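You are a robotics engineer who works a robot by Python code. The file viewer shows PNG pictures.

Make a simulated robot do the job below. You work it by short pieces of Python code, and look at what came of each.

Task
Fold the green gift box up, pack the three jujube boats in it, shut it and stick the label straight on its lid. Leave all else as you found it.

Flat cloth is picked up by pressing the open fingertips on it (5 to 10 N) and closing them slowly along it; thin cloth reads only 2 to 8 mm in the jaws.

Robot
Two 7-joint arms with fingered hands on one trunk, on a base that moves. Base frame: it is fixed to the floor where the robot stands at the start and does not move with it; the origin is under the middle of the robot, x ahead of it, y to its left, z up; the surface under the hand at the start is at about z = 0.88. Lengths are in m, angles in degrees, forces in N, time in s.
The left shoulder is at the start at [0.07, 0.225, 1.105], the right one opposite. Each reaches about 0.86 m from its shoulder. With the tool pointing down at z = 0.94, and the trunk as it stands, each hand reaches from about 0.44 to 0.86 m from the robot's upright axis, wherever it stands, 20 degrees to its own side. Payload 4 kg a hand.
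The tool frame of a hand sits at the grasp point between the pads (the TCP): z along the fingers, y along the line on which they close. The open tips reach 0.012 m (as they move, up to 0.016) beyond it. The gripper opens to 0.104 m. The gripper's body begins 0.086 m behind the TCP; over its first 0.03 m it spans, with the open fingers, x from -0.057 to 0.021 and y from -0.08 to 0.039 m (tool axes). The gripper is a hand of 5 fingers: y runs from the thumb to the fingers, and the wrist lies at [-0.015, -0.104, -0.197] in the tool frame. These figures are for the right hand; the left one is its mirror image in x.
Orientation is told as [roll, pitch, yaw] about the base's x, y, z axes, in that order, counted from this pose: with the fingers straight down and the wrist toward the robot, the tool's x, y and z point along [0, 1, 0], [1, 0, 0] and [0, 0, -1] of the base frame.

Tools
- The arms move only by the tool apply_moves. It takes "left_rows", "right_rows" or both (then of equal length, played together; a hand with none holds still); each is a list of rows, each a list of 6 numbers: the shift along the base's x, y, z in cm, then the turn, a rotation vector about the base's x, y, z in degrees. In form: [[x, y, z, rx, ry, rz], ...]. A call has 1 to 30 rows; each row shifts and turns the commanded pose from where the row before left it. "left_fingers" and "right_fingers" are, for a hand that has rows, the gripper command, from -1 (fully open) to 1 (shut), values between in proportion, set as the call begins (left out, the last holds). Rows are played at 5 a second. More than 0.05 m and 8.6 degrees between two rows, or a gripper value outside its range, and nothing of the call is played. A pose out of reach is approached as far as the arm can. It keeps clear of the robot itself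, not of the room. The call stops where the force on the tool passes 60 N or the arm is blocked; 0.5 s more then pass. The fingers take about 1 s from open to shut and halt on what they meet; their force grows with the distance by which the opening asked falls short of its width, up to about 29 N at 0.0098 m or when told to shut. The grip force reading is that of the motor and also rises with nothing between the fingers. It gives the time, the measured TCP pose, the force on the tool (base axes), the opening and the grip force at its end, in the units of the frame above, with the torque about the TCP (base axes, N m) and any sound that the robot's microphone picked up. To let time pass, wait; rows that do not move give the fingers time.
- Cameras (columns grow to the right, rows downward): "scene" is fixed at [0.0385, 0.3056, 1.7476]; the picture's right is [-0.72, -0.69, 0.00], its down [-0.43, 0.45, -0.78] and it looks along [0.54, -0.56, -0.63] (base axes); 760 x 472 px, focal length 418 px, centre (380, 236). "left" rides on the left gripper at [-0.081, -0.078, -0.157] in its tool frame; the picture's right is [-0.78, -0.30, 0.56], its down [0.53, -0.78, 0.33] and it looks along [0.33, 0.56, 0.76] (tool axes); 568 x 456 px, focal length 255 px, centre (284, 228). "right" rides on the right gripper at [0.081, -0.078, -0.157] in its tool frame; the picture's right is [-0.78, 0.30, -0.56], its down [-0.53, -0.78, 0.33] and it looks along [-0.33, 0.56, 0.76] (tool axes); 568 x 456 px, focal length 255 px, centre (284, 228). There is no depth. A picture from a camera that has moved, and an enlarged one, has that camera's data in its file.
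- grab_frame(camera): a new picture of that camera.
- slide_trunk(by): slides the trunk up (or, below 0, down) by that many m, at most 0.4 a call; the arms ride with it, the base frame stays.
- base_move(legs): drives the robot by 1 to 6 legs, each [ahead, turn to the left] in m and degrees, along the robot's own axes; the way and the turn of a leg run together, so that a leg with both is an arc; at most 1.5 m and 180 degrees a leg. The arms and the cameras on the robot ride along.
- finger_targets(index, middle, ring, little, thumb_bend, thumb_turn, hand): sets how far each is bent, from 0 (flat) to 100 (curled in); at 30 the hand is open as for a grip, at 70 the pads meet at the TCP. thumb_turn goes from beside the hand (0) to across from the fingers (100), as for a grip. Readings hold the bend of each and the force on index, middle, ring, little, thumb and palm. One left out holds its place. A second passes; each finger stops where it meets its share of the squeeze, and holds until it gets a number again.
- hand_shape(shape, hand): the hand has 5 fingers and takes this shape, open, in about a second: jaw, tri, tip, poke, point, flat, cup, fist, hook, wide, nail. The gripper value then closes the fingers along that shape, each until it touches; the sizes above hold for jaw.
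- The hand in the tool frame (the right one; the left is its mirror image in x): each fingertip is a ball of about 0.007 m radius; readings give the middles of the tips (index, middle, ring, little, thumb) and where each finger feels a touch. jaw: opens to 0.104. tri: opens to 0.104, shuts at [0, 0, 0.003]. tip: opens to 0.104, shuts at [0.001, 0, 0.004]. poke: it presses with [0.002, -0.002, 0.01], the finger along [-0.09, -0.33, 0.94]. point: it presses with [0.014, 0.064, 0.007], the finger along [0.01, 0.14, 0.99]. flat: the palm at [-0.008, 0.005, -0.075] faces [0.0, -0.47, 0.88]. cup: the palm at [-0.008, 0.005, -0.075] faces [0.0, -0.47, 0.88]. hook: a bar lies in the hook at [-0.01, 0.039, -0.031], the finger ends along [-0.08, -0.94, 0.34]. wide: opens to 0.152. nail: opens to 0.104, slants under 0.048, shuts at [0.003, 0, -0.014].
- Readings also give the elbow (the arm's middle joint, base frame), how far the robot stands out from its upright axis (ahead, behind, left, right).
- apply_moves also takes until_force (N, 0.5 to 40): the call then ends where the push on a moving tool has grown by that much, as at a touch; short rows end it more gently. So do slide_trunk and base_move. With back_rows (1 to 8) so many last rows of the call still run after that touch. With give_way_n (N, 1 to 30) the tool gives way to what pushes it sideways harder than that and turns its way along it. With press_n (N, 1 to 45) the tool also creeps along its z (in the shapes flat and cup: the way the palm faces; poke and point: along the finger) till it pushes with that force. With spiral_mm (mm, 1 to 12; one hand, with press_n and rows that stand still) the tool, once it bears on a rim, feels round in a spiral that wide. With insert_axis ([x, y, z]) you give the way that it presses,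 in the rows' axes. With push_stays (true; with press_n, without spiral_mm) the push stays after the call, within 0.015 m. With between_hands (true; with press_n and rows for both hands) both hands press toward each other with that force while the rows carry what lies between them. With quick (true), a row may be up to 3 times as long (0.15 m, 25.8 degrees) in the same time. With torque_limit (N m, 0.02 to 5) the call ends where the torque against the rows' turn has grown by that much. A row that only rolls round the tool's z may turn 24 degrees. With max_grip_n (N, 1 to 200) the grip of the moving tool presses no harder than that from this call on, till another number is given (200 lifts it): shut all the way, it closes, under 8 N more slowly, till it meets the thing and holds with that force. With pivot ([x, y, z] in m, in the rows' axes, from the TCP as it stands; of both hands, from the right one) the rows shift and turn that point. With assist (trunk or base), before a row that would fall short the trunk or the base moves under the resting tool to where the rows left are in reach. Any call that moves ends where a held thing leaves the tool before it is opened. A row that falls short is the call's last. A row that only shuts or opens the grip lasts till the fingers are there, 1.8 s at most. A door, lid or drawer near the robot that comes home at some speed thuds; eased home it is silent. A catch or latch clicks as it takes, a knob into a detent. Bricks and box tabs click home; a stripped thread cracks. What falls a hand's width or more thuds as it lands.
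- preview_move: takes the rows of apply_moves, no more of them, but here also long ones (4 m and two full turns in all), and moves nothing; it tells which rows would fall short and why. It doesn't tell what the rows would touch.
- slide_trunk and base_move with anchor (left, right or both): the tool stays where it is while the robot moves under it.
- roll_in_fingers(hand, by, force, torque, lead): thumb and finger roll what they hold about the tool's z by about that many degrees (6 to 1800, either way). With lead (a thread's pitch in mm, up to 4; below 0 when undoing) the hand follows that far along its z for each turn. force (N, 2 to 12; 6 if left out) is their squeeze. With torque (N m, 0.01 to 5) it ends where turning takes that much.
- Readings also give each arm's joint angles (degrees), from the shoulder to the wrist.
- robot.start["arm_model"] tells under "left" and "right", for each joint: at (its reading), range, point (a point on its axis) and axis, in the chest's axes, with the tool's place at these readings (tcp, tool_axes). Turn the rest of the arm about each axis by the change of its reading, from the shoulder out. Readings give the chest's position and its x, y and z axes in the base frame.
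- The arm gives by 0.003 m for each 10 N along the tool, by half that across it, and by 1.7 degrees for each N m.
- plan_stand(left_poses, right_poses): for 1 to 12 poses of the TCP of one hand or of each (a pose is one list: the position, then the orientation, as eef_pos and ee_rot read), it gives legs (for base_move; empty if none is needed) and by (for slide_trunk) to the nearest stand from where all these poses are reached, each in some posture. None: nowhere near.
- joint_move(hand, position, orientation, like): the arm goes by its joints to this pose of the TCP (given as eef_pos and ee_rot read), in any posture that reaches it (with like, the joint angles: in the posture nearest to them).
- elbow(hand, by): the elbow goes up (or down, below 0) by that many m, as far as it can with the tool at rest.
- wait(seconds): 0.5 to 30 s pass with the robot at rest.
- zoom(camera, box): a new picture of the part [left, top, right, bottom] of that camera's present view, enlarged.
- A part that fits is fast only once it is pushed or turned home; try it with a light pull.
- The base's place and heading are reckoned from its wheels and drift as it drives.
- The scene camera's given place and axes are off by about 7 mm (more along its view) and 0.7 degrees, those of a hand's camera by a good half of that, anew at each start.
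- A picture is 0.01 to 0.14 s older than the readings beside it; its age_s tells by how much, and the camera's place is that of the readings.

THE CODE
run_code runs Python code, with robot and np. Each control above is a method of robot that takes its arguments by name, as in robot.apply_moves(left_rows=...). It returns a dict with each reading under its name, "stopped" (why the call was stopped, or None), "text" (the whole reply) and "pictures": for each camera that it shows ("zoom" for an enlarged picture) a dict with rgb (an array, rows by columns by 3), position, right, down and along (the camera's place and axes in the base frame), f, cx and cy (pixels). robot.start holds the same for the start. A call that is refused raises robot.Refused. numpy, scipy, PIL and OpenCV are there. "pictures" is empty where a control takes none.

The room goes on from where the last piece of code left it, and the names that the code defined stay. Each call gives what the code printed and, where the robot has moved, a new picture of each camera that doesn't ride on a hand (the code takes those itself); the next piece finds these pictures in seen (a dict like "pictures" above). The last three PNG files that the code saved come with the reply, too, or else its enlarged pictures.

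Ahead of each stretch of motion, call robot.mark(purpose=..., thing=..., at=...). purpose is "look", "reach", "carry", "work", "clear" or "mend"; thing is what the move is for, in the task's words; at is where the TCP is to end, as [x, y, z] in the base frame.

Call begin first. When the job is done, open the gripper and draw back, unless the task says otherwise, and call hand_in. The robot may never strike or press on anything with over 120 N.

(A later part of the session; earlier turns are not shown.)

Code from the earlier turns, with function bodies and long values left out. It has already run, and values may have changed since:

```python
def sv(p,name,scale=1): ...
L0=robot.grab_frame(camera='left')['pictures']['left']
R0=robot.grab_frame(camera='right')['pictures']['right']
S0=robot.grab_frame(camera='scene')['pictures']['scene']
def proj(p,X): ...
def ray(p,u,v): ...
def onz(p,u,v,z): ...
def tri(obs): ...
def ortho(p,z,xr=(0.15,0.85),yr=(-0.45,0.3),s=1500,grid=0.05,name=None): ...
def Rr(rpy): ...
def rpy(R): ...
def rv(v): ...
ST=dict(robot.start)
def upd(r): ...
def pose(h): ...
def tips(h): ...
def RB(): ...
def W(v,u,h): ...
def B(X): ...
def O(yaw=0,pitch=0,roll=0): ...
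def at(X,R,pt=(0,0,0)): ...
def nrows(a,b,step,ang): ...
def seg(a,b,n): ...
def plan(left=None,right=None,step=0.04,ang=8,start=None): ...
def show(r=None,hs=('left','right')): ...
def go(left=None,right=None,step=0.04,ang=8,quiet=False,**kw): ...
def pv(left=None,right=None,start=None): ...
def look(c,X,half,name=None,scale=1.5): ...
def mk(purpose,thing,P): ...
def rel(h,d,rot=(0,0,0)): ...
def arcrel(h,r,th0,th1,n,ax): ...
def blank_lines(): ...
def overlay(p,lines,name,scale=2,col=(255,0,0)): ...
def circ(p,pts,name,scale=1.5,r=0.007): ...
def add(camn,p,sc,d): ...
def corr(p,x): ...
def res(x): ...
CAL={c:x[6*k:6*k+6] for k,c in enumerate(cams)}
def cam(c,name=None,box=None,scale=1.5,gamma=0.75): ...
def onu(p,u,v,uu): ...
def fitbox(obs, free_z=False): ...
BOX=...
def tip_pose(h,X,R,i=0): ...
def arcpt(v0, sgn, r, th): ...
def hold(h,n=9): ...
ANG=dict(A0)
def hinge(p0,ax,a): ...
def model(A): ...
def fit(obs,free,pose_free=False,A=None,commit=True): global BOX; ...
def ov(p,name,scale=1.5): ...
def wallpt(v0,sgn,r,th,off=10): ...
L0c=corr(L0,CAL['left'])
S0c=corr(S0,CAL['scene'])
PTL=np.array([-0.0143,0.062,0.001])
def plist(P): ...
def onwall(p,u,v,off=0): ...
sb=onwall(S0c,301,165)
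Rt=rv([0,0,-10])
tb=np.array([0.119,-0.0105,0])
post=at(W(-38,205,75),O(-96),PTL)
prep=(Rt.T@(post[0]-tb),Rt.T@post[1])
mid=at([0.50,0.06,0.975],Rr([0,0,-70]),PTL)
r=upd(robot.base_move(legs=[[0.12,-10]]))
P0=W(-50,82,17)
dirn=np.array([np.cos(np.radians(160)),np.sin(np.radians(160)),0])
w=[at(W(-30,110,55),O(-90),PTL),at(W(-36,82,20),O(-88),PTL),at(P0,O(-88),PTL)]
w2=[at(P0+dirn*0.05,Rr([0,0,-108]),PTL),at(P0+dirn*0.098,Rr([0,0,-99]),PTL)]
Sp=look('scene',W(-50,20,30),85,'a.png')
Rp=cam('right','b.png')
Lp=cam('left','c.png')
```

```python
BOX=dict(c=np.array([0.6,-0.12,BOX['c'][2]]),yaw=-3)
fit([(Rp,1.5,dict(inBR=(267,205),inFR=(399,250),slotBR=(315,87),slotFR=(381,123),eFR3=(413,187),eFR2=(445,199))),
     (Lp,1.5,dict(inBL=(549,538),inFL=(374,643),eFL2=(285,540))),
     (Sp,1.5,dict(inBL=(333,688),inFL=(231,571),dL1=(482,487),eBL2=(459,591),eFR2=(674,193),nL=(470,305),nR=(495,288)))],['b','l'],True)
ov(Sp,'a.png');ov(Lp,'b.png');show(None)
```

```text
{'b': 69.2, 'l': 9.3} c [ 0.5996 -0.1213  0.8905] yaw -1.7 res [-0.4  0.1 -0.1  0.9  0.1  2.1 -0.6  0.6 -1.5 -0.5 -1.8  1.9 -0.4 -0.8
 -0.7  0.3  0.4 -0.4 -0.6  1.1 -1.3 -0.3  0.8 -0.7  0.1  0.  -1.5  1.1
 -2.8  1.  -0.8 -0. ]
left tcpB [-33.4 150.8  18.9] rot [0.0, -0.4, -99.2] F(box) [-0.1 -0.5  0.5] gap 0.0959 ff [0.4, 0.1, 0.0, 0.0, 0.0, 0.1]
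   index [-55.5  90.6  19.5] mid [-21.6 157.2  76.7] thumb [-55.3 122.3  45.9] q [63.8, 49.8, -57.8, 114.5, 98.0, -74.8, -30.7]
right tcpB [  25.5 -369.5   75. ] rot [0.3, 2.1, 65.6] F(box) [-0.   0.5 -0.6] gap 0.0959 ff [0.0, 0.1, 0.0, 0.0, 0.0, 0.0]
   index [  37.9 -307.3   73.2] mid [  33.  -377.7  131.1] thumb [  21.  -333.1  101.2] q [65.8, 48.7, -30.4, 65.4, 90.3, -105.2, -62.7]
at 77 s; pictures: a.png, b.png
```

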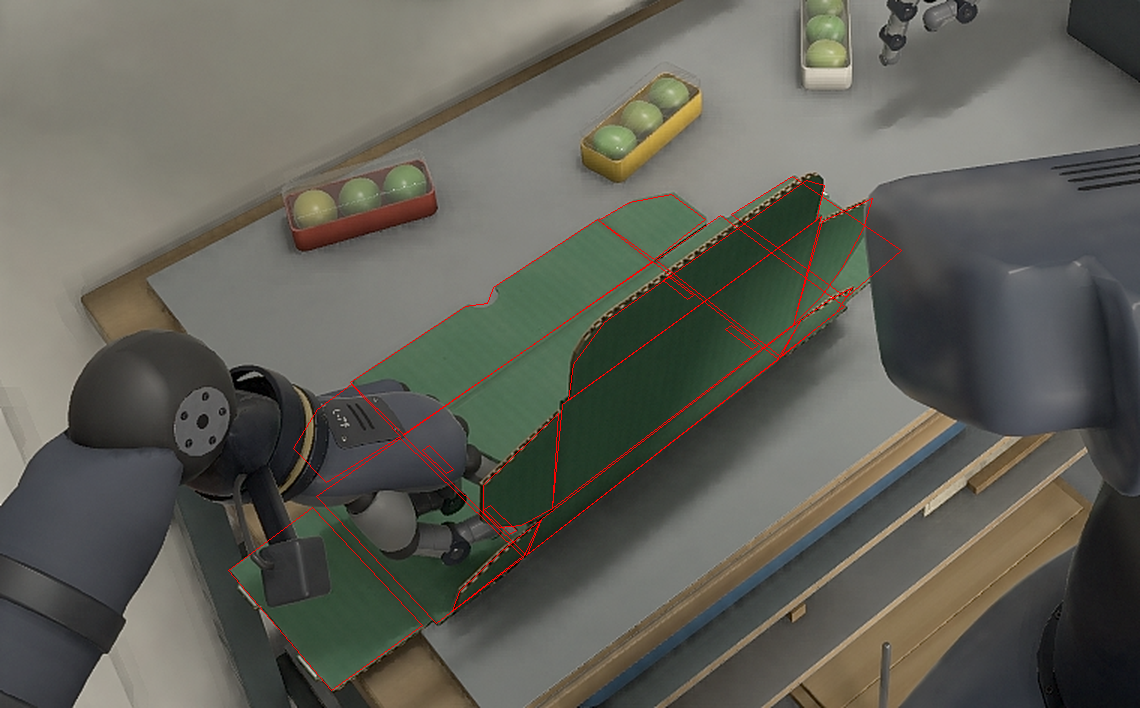

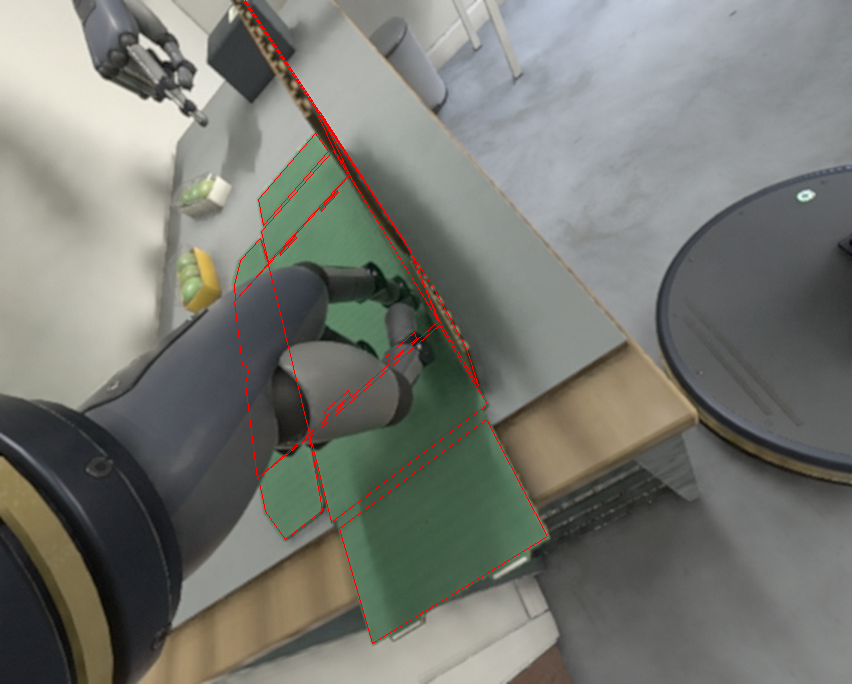

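```python
NR=np.array([0.0015,0.0269,-0.0146])
Lw=[at(W(-58,85,70),O(-95),PTL),at(W(-84,78,130),O(-95),PTL),at(W(-84,78,130),O(-95),PTL)]
Rw=[at(W(70,-190,85),O(35,10),NR),at(W(105,-75,80),O(5,20),NR),at(W(138,-50,62),O(0,28),NR)]
Lt=[at(W(-128,78,121),O(-95),PTL)]
pv(left=Lw+Lt,right=Rw+[at(W(135,-50,12),O(0,28),NR)])
mk('reach','green gift box',Rw[-1])
r=upd(robot.hand_shape(shape='nail',hand='right'))
go(left=Lw,right=Rw,right_fingers=0.25)
Sq=look('scene',W(-50,20,30),85)
mk('work','green gift box',Lt[-1])
go(left=Lt,step=0.012)
Sp=look('scene',W(0,20,30),85,'a.png'); Rp=cam('right','b.png'); Lp=cam('left','c.png')
```

```text
every row is in reach
left fingertips at the last pose, as now bent (base frame): [[0.476, -0.04, 1.01], [0.508, 0.025, 1.067], [0.523, 0.026, 1.073], [0.535, 0.025, 1.077], [0.476, -0.009, 1.037]]
right fingertips at the last pose, as now bent (base frame): [[0.758, -0.165, 0.871], [0.723, -0.187, 0.954], [0.723, -0.202, 0.961], [0.724, -0.214, 0.964], [0.743, -0.159, 0.91]]
stopped: None t 80.9
  > left joints allow a turn about the tool's z of: [160.0, -210.0]
  > right joints allow a turn about the tool's z of: [70.0, -80.0]
left tcpB [-63.6 136.1 130. ] rot [0.0, 0.1, -96.8] F(box) [-0.1  0.8  0.5] gap 0.0959 ff [0.0, 0.0, 0.0, 0.0, 0.0, 0.0]
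   index [-83.1  75.  130. ] mid [-52.1 142.4 187.8] thumb [-84.3 106.3 156.7] q [78.1, 46.7, -53.7, 117.8, 105.8, -82.6, -14.9]
right tcpB [106.  -51.8  62.6] rot [0.1, 28.1, -1.8] F(box) [ 0.2  0.4 -0.2] gap 0.0381 ff [0.0, 0.0, 0.0, 0.0, 0.0, 0.1]
   index [135.5 -49.7  62.3] mid [124.4 -60.2 106.7] thumb [ 89.2 -51.1  89.2] q [82.8, 12.5, -62.2, 64.8, 66.0, -103.1, 37.4]
stopped: None t 82.1
  > left joints allow a turn about the tool's z of: [180.0, -210.0]
left tcpB [-109.   140.7  121.1] rot [0.1, 0.1, -96.8] F(box) [-0.   0.5  0.6] gap 0.0959 ff [0.1, 0.0, 0.0, 0.1, 0.0, 0.1]
   index [-128.5   79.6  121.1] mid [-97.6 147.  179. ] thumb [-129.8  111.   147.7] q [76.6, 49.9, -52.4, 127.4, 105.8, -80.3, -8.7]
at 82 s; pictures: scene, a.png, b.png, c.png
```

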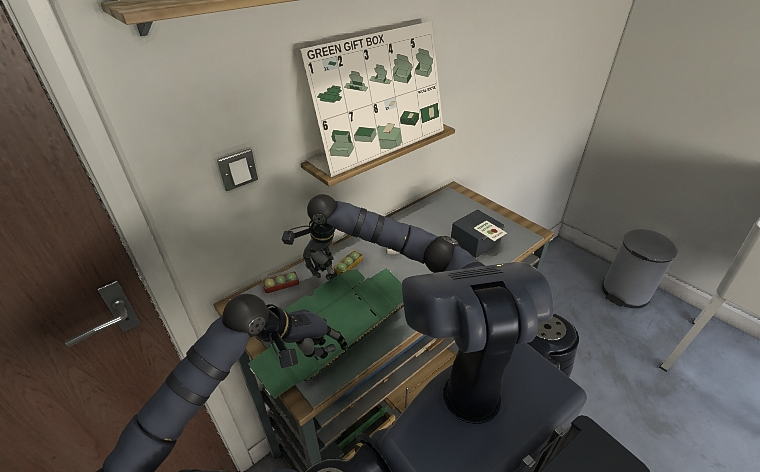

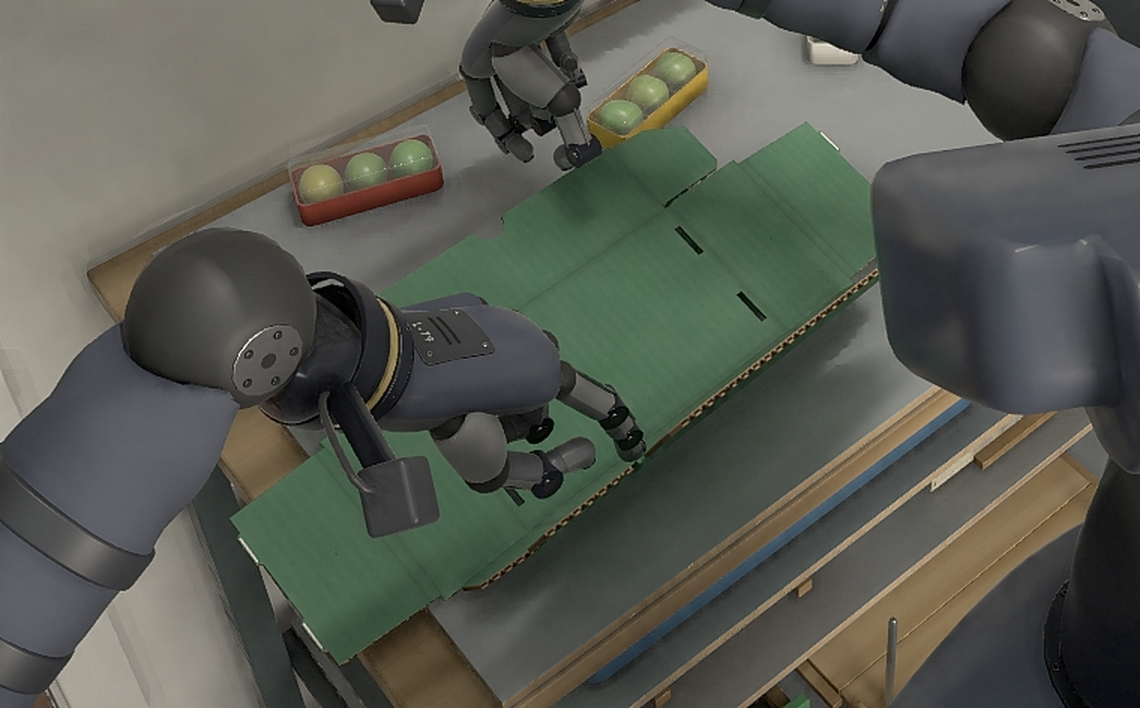

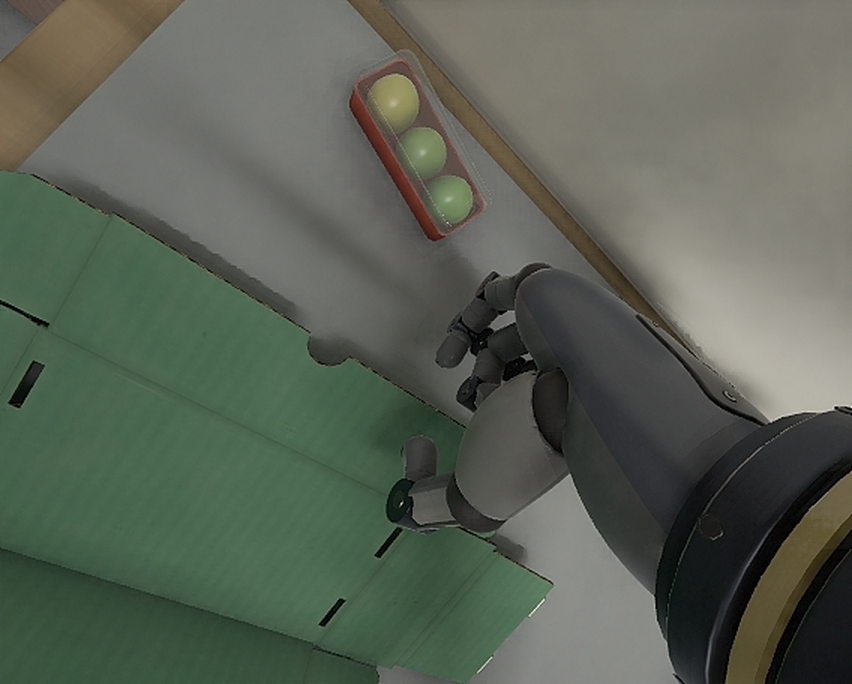

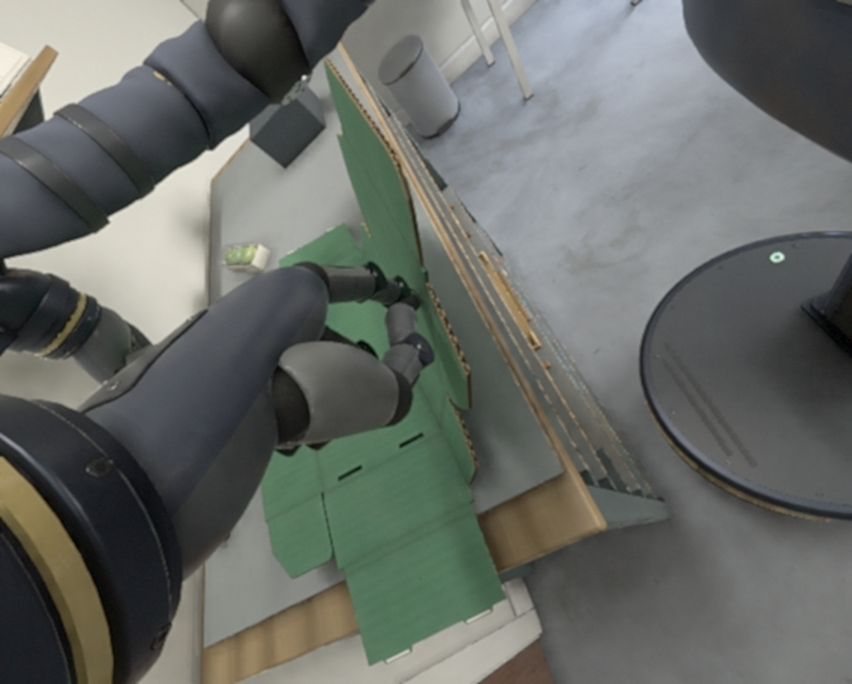

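```python
B0=dict(BOX); A1=dict(ANG)
ANG.update(ty=-8,dz=8)
fit([(Rp,1.5,dict(FtopL=(113,214),nL=(311,333),nR=(351,357),slotFL=(27,385),slotFR=(388,543),slotBR=(332,613),inFR=(553,584))),
     (Lp,1.5,dict(inBL=(505,599),inFL=(369,665),eFL2=(293,577),dL1=(470,375),slotFL=(350,473),slotBL=(412,441))),
     (Sp,1.5,dict(inBL=(340,664),inFL=(231,518),eFR2=(685,126),nL=(472,235),nR=(502,217),inFR=(808,122)))],['b','l','ty','tx','dz','f'],True)
P,_=model(ANG); print(P['nR'],P['FtopR'],P['cBL'],P['cFL']); ov(Sq,'a.png'); ov(Lp,'b.png')
```

```text
{'b': 55.0, 'l': 28.8, 'ty': -15.9, 'tx': -0.1, 'dz': 17.0, 'f': 0.7} c [ 0.5959 -0.1219  0.8905] yaw -1.8 res [ 0.6 -0.4 -1.1 -0.1 -0.9  0.3 -0.2 -0.9 -0.5 -0.2 -0.6 -0.6 -0.6  1.5
 -0.1 -1.4 -0.1 -1.1  0.2 -0.2 -0.  -0.   0.5 -1.2 -0.9 -1.3 -0.4 -0.3
 -0.7 -0.2 -0.3  0.8  0.1 -0.4 -0.5 -0.9 -1.3 -0.3]
[111.57317017 -11.46214989  49.46253118] [ 111.54537045 -100.46192227   49.66188839] [-57.19859094 100.98115649   0.48946523] [ 57.26168692 101.0183269   33.04470153]
at 82 s; pictures: a.png, b.png
```

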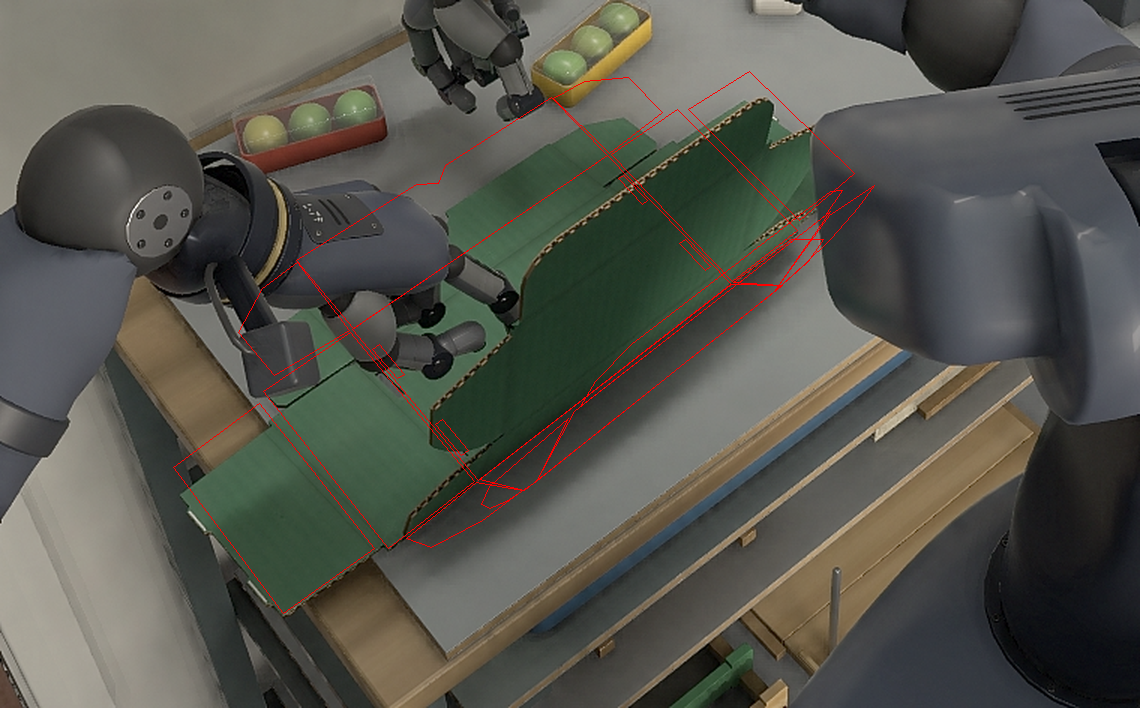

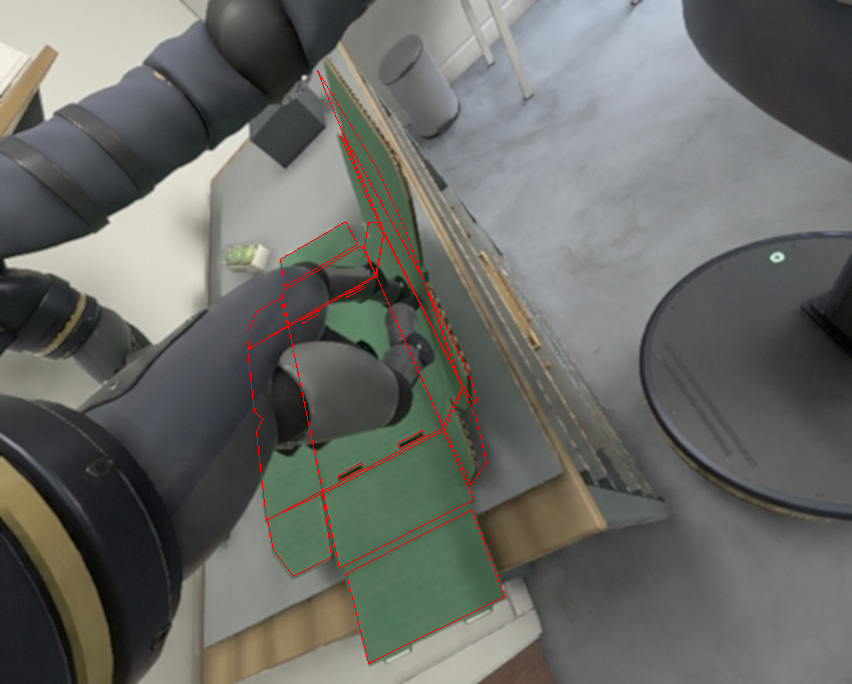

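```python
BOX['c']=W(2.3,0,0); ANG.update(A1); ANG.update(ty=0,tx=0,dz=0,f=0)
Rw=[at(W(128,-50,30),O(0,28),NR),at(W(101,-50,15),O(0,28),NR)]
Lw=[pose('left'),at(W(-112,78,125),O(-95),PTL)]
mk('reach','green gift box',Rw[-1])
go(left=Lw,right=Rw,step=0.02)
Lw=[at(W(-75,72,105),O(-93,4),PTL),at(W(-5,42,30),O(-88,12),PTL)]
mk('work','green gift box',Lw[-1])
go(left=Lw,step=0.03,quiet=True)
hold('left',20); show(None,['right'])
Sp=look('scene',W(0,20,30),85,'a.png'); Rp=cam('right','b.png'); Lp=cam('left','c.png')
```

```text
stopped: None t 83.3
  > left joints allow a turn about the tool's z of: [170.0, -210.0]
  > right joints allow a turn about the tool's z of: [90.0, -100.0]
left tcpB [-92.1 137.6 125.7] rot [0.0, 0.1, -96.9] F(box) [0.  0.  0.5] gap 0.0959 ff [0.2, 0.0, 0.0, 0.0, 0.0, 0.0]
   index [-111.6   76.5  125.7] mid [-80.6 143.9 183.5] thumb [-112.8  107.9  152.4] q [77.3, 48.2, -52.7, 123.7, 105.8, -81.5, -10.6]
right tcpB [ 70.8 -49.5  11.7] rot [-0.2, 28.1, -1.6] F(box) [0.3 0.4 0.6] gap 0.0381 ff [0.3, 0.2, 0.0, 0.1, 0.0, 0.0]
   index [101.3 -47.2  11.6] mid [ 89.3 -57.6  55.9] thumb [ 54.  -49.   38.3] q [75.2, 17.7, -62.8, 78.4, 64.1, -102.2, 43.8]
stopped: None t 87.7
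  > left joints allow a turn about the tool's z of: [110.0, -180.0]
left tcpB [  8.  101.3  20. ] rot [0.3, 10.5, -89.5] F(box) [-0.5  2.3 10.6] gap 0.0963 ff [11.2, 0.1, 0.1, 0.1, 0.0, 0.1]
   index [-2.3 38.5  8.9] mid [18.7 98.5 78.3] thumb [-8.7 64.9 40.5] q [73.4, 35.8, -65.5, 104.4, 86.8, -81.5, -14.8]
right tcpB [ 69.7 -49.4  13. ] rot [-0.2, 28.3, -1.8] F(box) [ 0.1 -0.3 -4.2] gap 0.0407 ff [4.5, 0.0, 0.0, 0.0, 0.0, 0.1]
   index [100.7 -48.6  11.1] mid [ 88.3 -57.5  57.1] thumb [ 52.4 -47.9  39.2] q [75.1, 17.6, -62.8, 78.2, 64.1, -102.3, 43.9]
at 88 s; pictures: scene, a.png, b.png, c.png
```

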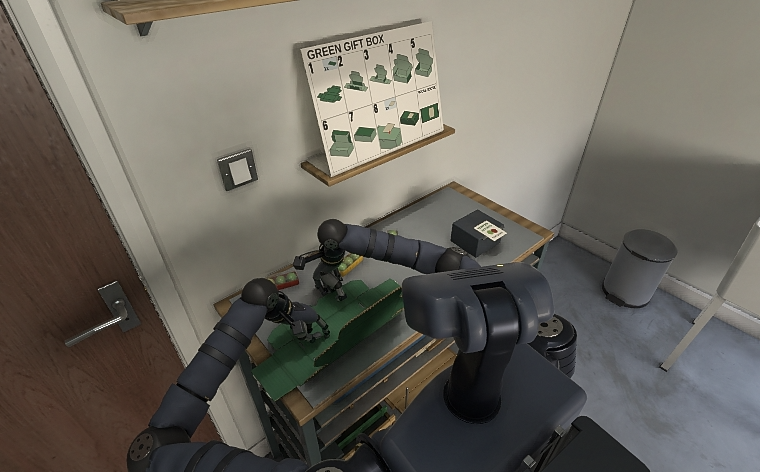

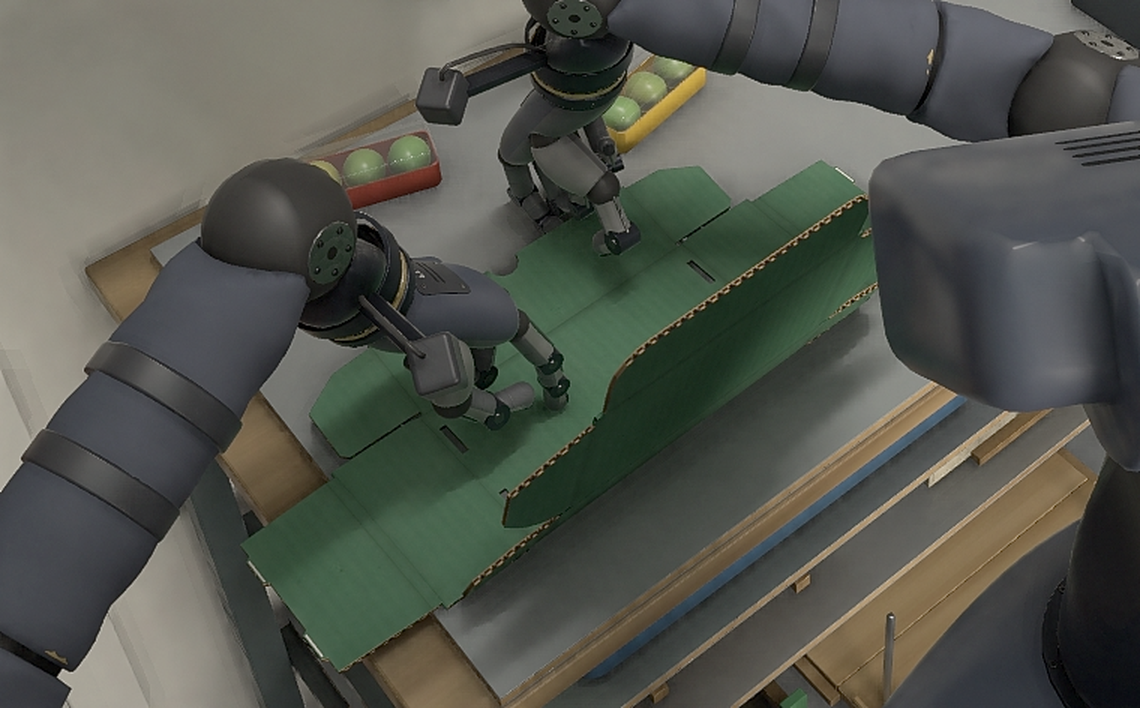

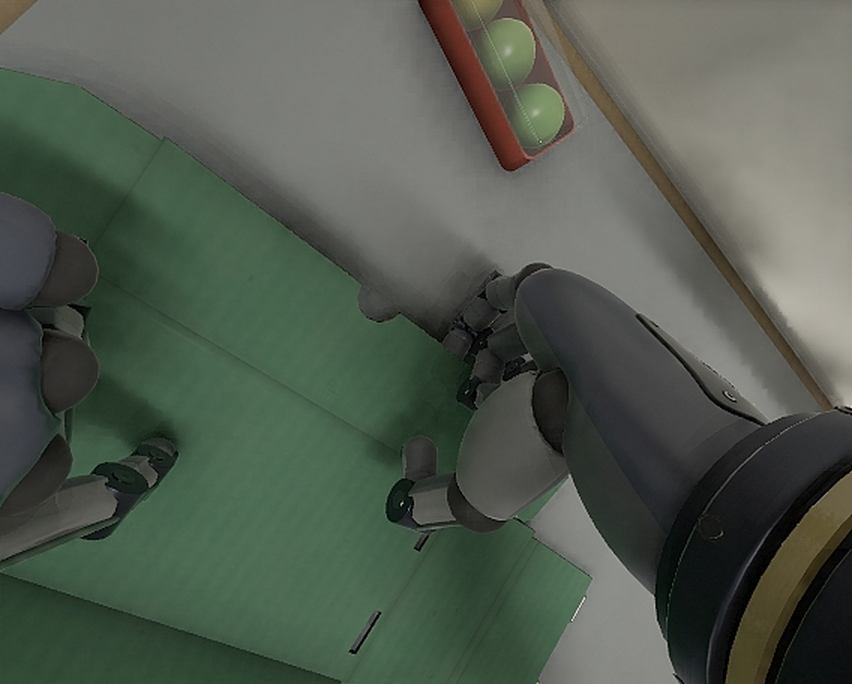

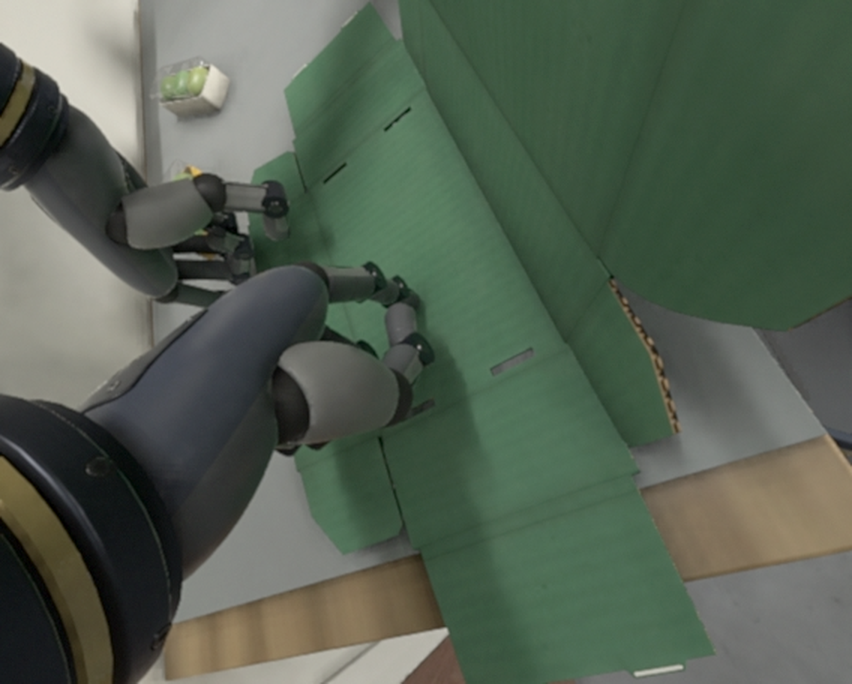

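```python
B0=dict(BOX)
ANG.update(f=20,b=65,l=9)
fit([(Rp,1.5,dict(FtopL=(164,137),nL=(361,287),nR=(399,313),slotBR=(366,632),inFR=(591,578))),
     (Lp,1.5,dict(inBL=(713,654),eFL2=(343,553),eBL2=(675,431),slotBL=(513,361),slotBR=(398,119),slotFR=(335,172),lid0L=(603,261),inFR=(285,91))),
     (Sp,1.5,dict(inBL=(342,669),inFL=(242,546),eFR2=(699,166),eFL2=(310,415),dL1=(505,500),inFR=(822,160)))],['b','l','ty','tx','dz','f'],True)
ov(Sp,'a.png')
```

```text
{'b': 63.9, 'l': 8.2, 'ty': -0.1, 'tx': -0.2, 'dz': 0.5, 'f': 16.8} c [ 0.5855 -0.1198  0.8905] yaw -3.7 res [-0.  -0.1 -0.1 -1.   1.   1.  -0.2 -0.6  0.3  0.2 -0.1 -1.4  0.2 -0.3
 -0.3  0.5 -0.7  0.2 -0.2 -0.7  1.  -0.2  0.  -2.   0.6 -2.  -1.9  1.8
 -1.   0.7 -0.2  0.1 -1.2  0.   2.3 -1.  -1.6  0.3]
at 88 s; pictures: a.png
```

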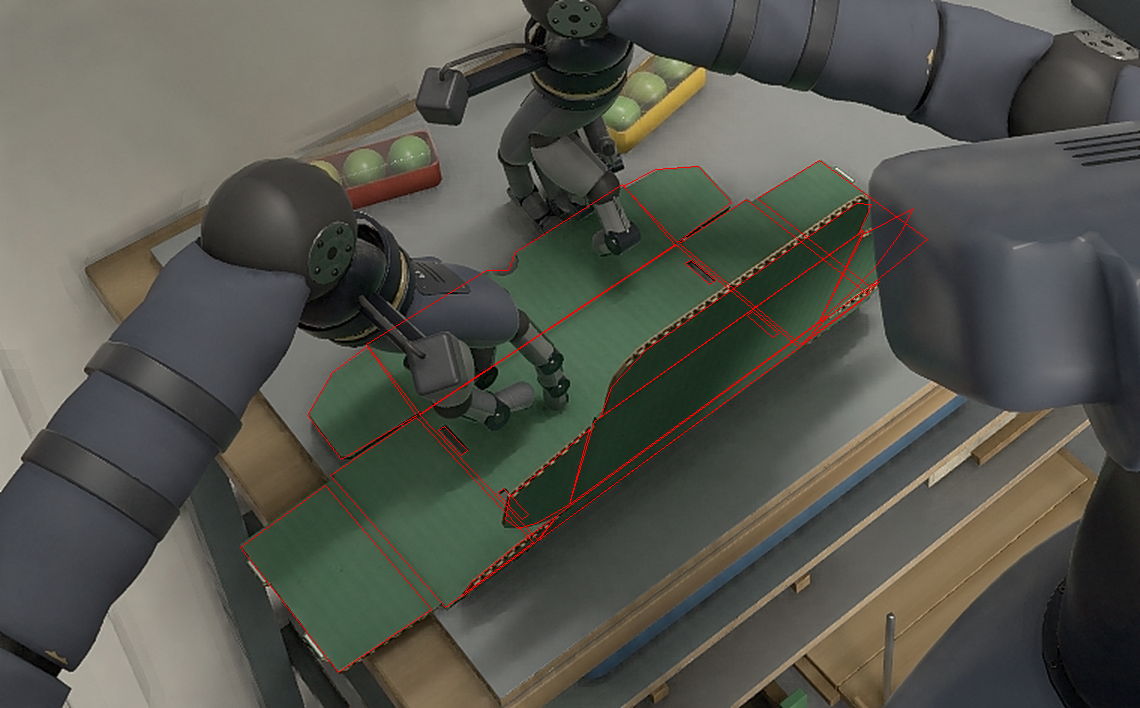

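```python
ANG.update(ty=0,tx=0,dz=0)
r=upd(robot.apply_moves(left_rows=[[0]*6]*3,press_n=20,insert_axis=[0,0,-1],push_stays=True))
def fw(th,r=45,u=-52,pt=28): 
    v,h=wallpt(59.5,1,r,th); return at(W(v,u,h),O(0,pt),NR)
w=[at(W(105,-48,13),O(1,28),NR),fw(40),fw(55),fw(70),fw(82)]
mk('work','green gift box',w[-1])
go(right=w,step=0.012); show(None,['left'])
Sp=look('scene',W(0,20,30),85,'a.png'); Rp=cam('right','b.png'); Lp=cam('left','c.png')
```

```text
stopped: None t 90.5
  > right joints allow a turn about the tool's z of: [100.0, -110.0]
right tcpB [ 45.5 -53.6  45.4] rot [0.0, 27.5, -3.6] F(box) [ 4.4 -0.6 -1.9] gap 0.039 ff [4.5, 0.1, 0.0, 0.1, 0.0, 0.0]
   index [ 74.5 -50.8  46.2] mid [ 63.5 -61.9  89.7] thumb [ 27.9 -52.3  71.4] q [81.7, 24.3, -69.2, 89.3, 74.0, -101.6, 54.1]
left tcpB [15.1 99.1 17.2] rot [0.0, 9.2, -90.1] F(box) [-4.1  4.3 19.4] gap 0.0 ff [19.8, 0.0, 0.1, 0.0, 0.0, 0.1]
   index [ 4.7 35.5  7.1] mid [26.1 97.9 75.5] thumb [-0.6 62.8 38.6] q [72.4, 36.2, -65.1, 104.4, 87.2, -80.3, -15.9]
at 91 s; pictures: scene, a.png, b.png, c.png
```

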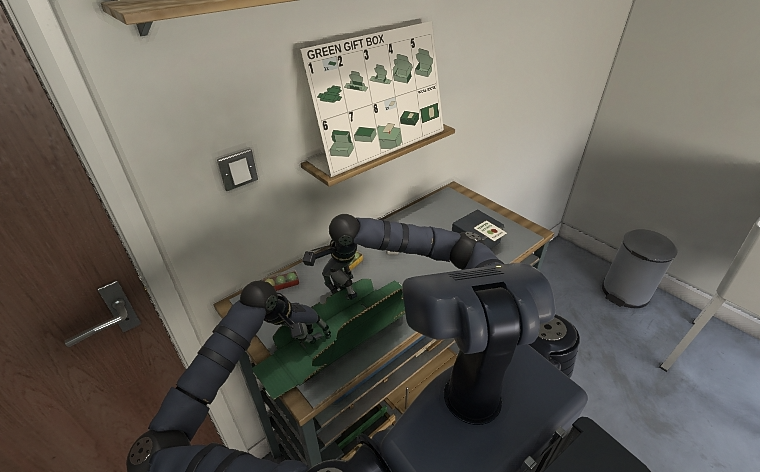

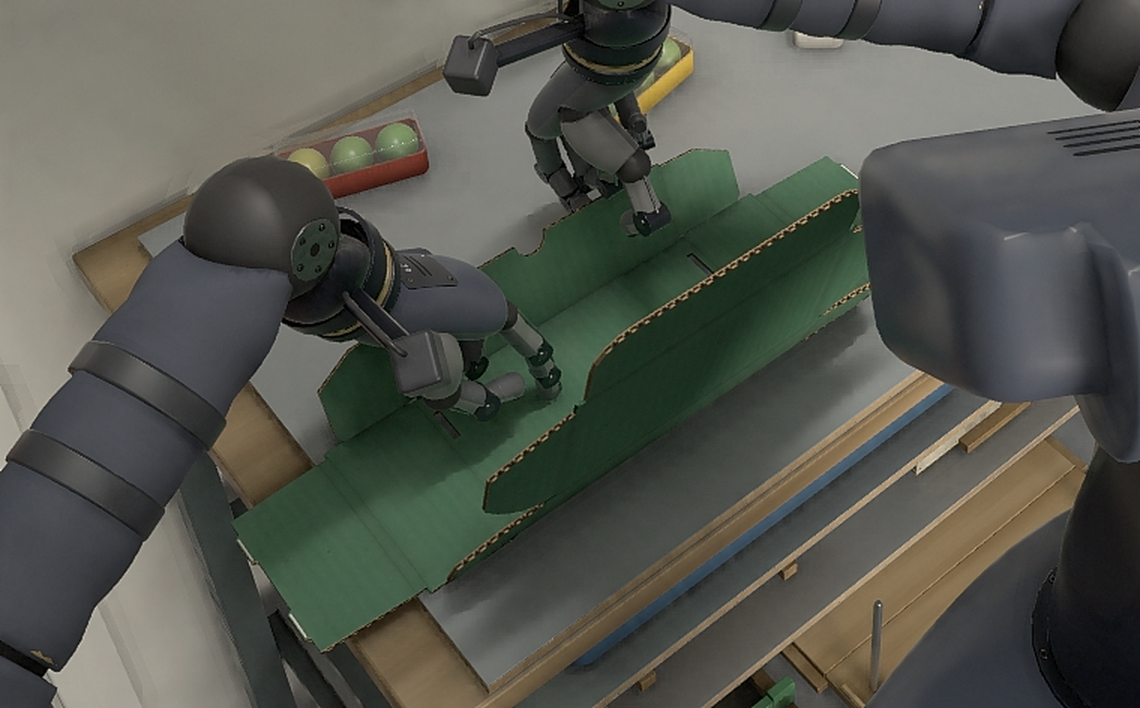

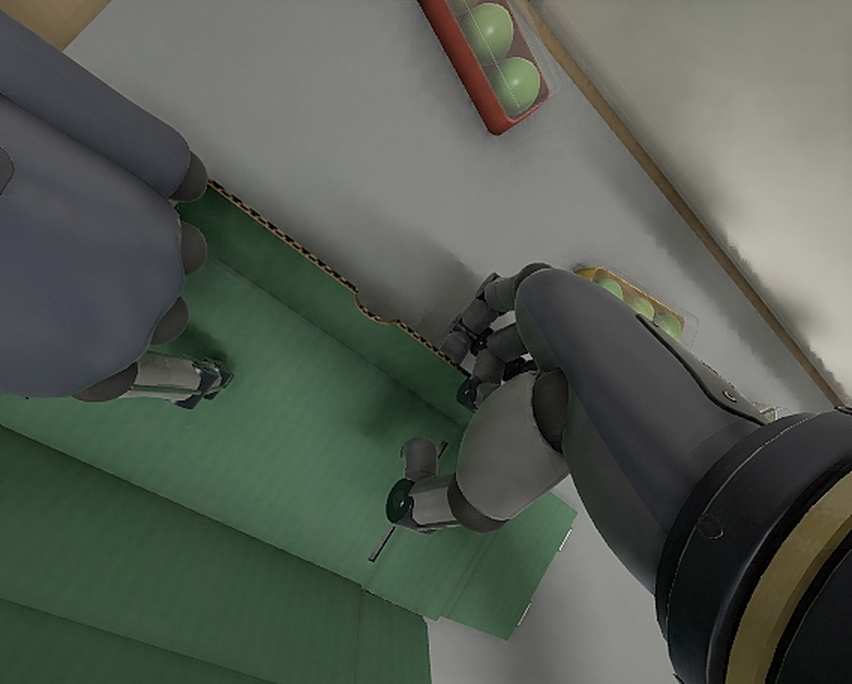

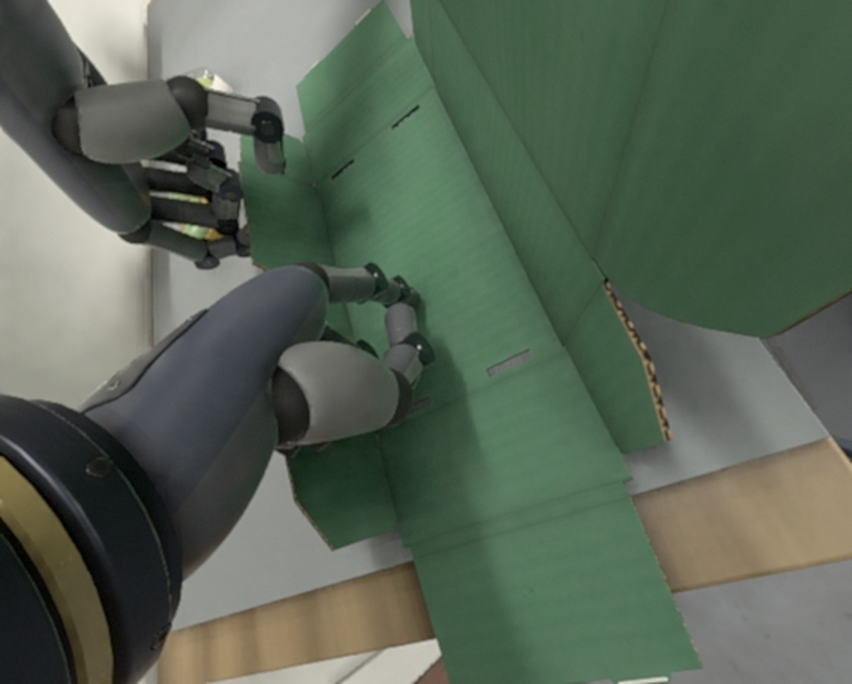

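```python
ANG.update(f=78)
fit([(Rp,1.5,dict(nL=(357,291),nR=(396,322),slotBR=(381,544),inFR=(577,514),inBR=(508,640))),
     (Lp,1.5,dict(inBL=(703,666),eFL3=(396,530),eBL2=(665,439),slotBL=(509,363),slotBR=(405,117),slotFR=(342,170),inFR=(297,86))),
     (Sp,1.5,dict(inBL=(326,652),inFL=(232,524),eFR2=(730,151),eFL2=(319,391),dL1=(487,484),inFR=(826,156)))],['b','f'],True)
def about(h,rot,d=(0,0,0),i=0,pt=None):
    p,R=pose(h); t=tips(h)[i] if pt is None else pt; Q=rv(RB()@np.array(rot,float))
    return (t+Q@(p-t)+RB()@np.array(d)/1000.,Q@R)
rows=plan(left=[about('left',[4,-13,0])],ang=4)
r=upd(robot.apply_moves(**rows,press_n=20,insert_axis=[0,0,-1],push_stays=True)); show(r,['left'])
w=[fw(95,46,-50),fw(110,46,-50),fw(124,46,-50),fw(134,46,-50)]
mk('work','green gift box',w[-1])
go(right=w,step=0.012); show(None,['left'])
Sp=look('scene',W(0,20,30),85,'a.png'); Rp=cam('right','b.png'); Lp=cam('left','c.png')
```

```text
{'b': 64.5, 'f': 70.7} c [ 0.581  -0.1222  0.8905] yaw -6.1 res [-0.1  0.6  0.7  0.5  0.7 -0.4 -0.3 -0.1 -1.3  0.3 -0.3 -0.8 -1.4 -0.9
  0.5 -0.2  0.  -0.3  0.5  0.4  1.2 -0.4  0.8  1.1 -2.   0.1 -0.3 -0.1
 -3.2 -0.3 -1.2  0.9  2.1 -1.2 -0.4  0.2]
stopped: None t 91.8
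  > left joints allow a turn about the tool's z of: [110.0, -160.0]
left tcpB [ 10.7 100.1  23.2] rot [13.4, 10.9, -87.4] F(box) [-7.   1.9 23.2] gap 0.096 ff [23.3, 0.0, 0.1, 0.0, 0.0, 0.0]
   index [ 7.  37.4  8.9] mid [ 8.5 95.9 82.3] thumb [-7.5 62.  38.7] q [74.0, 37.4, -67.8, 114.9, 74.2, -79.3, -9.2]
stopped: None t 93.5
  > right joints allow a turn about the tool's z of: [110.0, -140.0]
right tcpB [  7.5 -51.3  43.6] rot [0.1, 27.0, -6.0] F(box) [12.5  1.7  3. ] gap 0.0453 ff [12.1, 0.0, 0.1, 0.1, 0.0, 0.1]
   index [ 40.  -50.7  41.8] mid [ 25.1 -59.6  88.1] thumb [-10.1 -49.4  70. ] q [81.9, 29.3, -71.5, 101.2, 76.5, -101.3, 64.1]
left tcpB [  9.2 100.2  23.9] rot [13.6, 11.2, -87.4] F(box) [-11.6   0.8  19.9] gap 0.096 ff [20.1, 6.7, 0.1, 0.1, 0.0, 0.0]
   index [ 6.5 39.2  9.6] mid [ 5.3 95.6 83.2] thumb [-9.  62.  39.1] q [74.0, 37.3, -68.0, 115.3, 73.7, -79.4, -8.9]
at 94 s; pictures: scene, a.png, b.png, c.png
```

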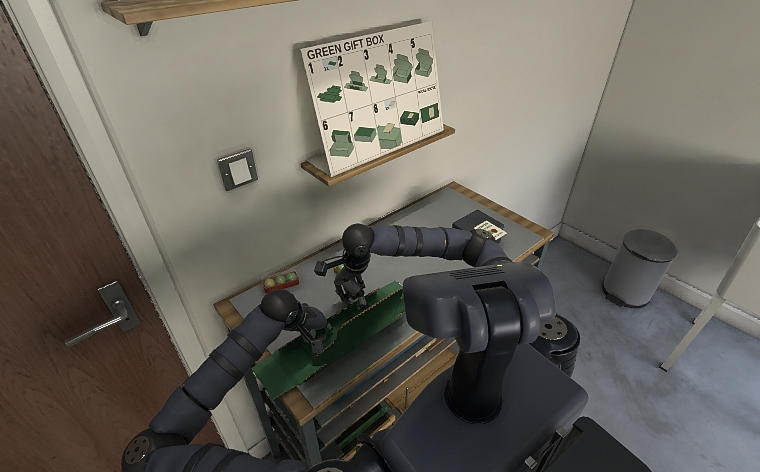

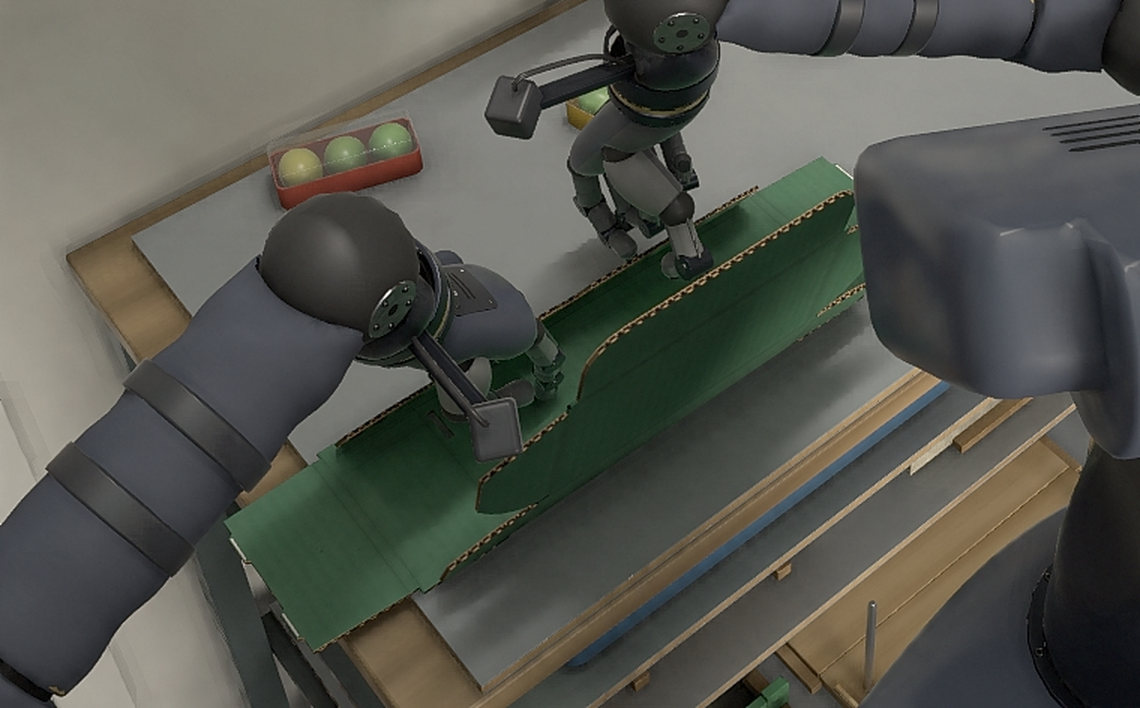

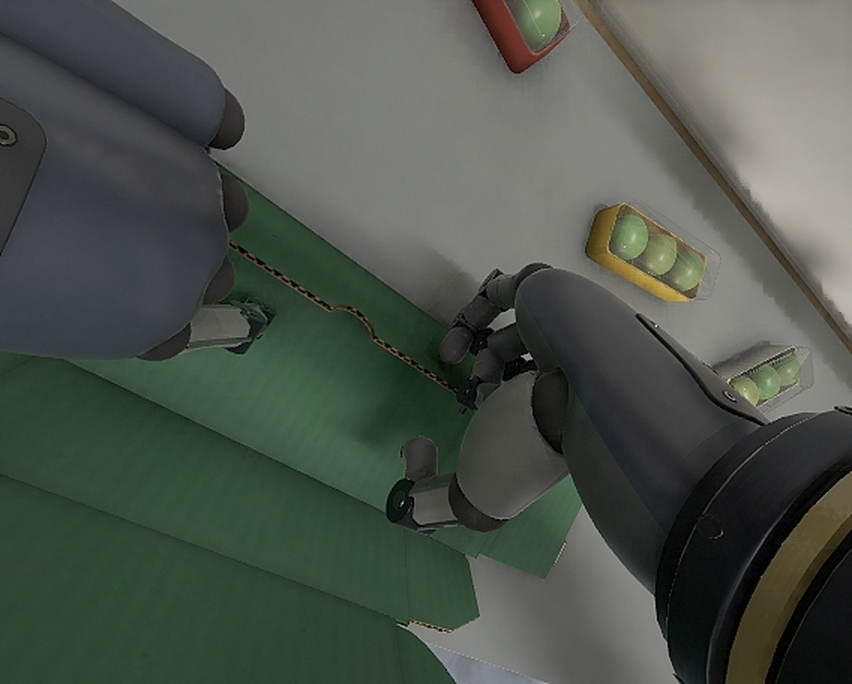

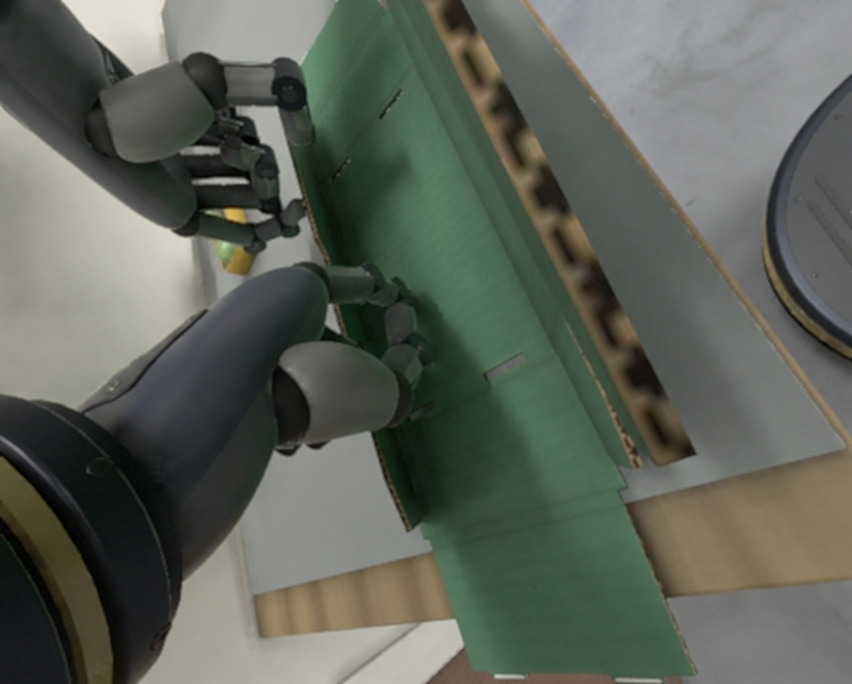

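```python
ANG.update(f=120)
fit([(Rp,1.5,dict(nL=(331,308),nR=(374,339),inBR=(545,578),eBR2=(452,630))),
     (Lp,1.5,dict(inBL=(696,675),inFL=(471,670),eFL2=(410,528),slotBL=(505,367),slotBR=(391,105),slotFR=(342,169))),
     (Sp,1.5,dict(inBL=(317,652),inFL=(225,521),eFR2=(757,189),eFL2=(337,445),inFR=(822,156)))],['b','f'],True)
show(None)
```

```text
{'b': 34.8, 'f': 128.0} c [ 0.581  -0.1225  0.8905] yaw -6.4 res [-1.1  0.5 -1.4 -0.9 -2.6  1.1  0.1 -3.2 -0.4 -2.5  2.2 -2.6  0.4 -0.2
 -0.2 -0.6  0.8  0.2  0.3  0.3 -1.5 -0.6 -0.3  0.6 -0.8 -1.5  3.9 -4.4
 -0.5  0.5]
left tcpB [  8.6 100.6  23.9] rot [13.6, 11.2, -87.4] F(box) [-11.7   0.7  19.9] gap 0.096 ff [20.1, 6.7, 0.1, 0.1, 0.0, 0.0]
   index [ 6.2 39.5  9.6] mid [ 4.7 95.9 83.2] thumb [-9.4 62.3 39.1] q [74.0, 37.3, -68.0, 115.3, 73.7, -79.4, -8.9]
right tcpB [  7.7 -51.   43.6] rot [0.1, 27.0, -6.0] F(box) [12.5  1.8  3. ] gap 0.0453 ff [12.1, 0.0, 0.1, 0.1, 0.0, 0.1]
   index [ 40.2 -50.2  41.8] mid [ 25.4 -59.2  88.1] thumb [ -9.8 -49.2  70. ] q [81.9, 29.3, -71.5, 101.2, 76.5, -101.3, 64.1]
at 94 s; pictures: none, as the robot has not moved
```

```python
ANG.update(b=64)
rows=plan(left=[about('left',[11,0,0])],ang=4)
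r=upd(robot.apply_moves(**rows,press_n=20,insert_axis=[0,0,-1],push_stays=True)); show(r)
go(right=[rel('right',[-1,0,-3])],quiet=True)
r=upd(robot.wait(seconds=3)); show(r)
Rq=cam('right','c.png')
w=[rel('right',[20,0,8]),rel('right',[48,-4,8]),rel('right',[60,-25,25],[0,-5,10])]
mk('clear','green gift box',w[-1])
go(right=w,step=0.025)
Sp=look('scene',W(0,20,30),85,'a.png'); Rp=cam('right','b.png'); Lp=cam('left')
```

```text
stopped: None t 94.8
  > left joints allow a turn about the tool's z of: [100.0, -150.0]
left tcpB [10.8 95.2 36.1] rot [15.4, 21.1, -86.6] F(box) [-5.8 -3.2 26.4] gap 0.096 ff [27.2, 0.0, 0.0, 0.1, 0.0, 0.0]
   index [ 6.5 38.7 10.5] mid [ 6.2 79.7 93.6] thumb [-7.  54.7 44.4] q [79.5, 30.1, -71.5, 111.0, 73.3, -89.2, -6.9]
right tcpB [  3.6 -51.4  39.5] rot [0.0, 27.5, -5.9] F(box) [0.9 0.1 2.7] gap 0.0347 ff [2.9, 0.1, 0.0, 0.0, 0.1, 0.0]
   index [ 28.8 -49.6  43.1] mid [ 21.6 -59.6  83.8] thumb [-13.9 -50.6  64.9] q [81.7, 29.4, -71.6, 101.5, 76.9, -101.5, 64.2]
stopped: None t 98.5
left tcpB [10.4 95.5 36.1] rot [15.3, 22.2, -86.6] F(box) [-6.  -2.1 19.8] gap 0.0 ff [19.5, 0.0, 0.0, 0.1, 0.1, 0.1]
   index [ 6.3 37.9  9.3] mid [ 6.  79.  93.3] thumb [-7.4 54.9 43.7] q [79.9, 29.6, -71.6, 110.6, 73.6, -90.1, -6.9]
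right tcpB [  3.4 -51.4  37.9] rot [-0.1, 27.6, -5.9] F(box) [2.5 0.8 2.6] gap 0.0402 ff [3.5, 0.1, 0.0, 0.1, 0.1, 0.0]
   index [ 33.6 -50.6  37.8] mid [ 21.5 -59.4  82.2] thumb [-14.1 -50.5  63.3] q [81.4, 29.4, -71.8, 101.6, 76.7, -101.3, 64.2]
stopped: None t 100.6
  > right joints allow a turn about the tool's z of: [110.0, -110.0]
right tcpB [ 65.8 -77.3  59.8] rot [-0.9, 22.8, 3.4] F(box) [ 0.2 -0.3 -0.2] gap 0.04 ff [0.0, 0.1, 0.0, 0.0, 0.0, 0.0]
   index [ 93.6 -70.8  63.3] mid [ 81.2 -82.3 105.6] thumb [ 46.4 -79.4  83.6] q [84.1, 29.0, -70.8, 91.2, 74.3, -97.3, 44.4]
at 101 s; pictures: scene, c.png, a.png, b.png
```

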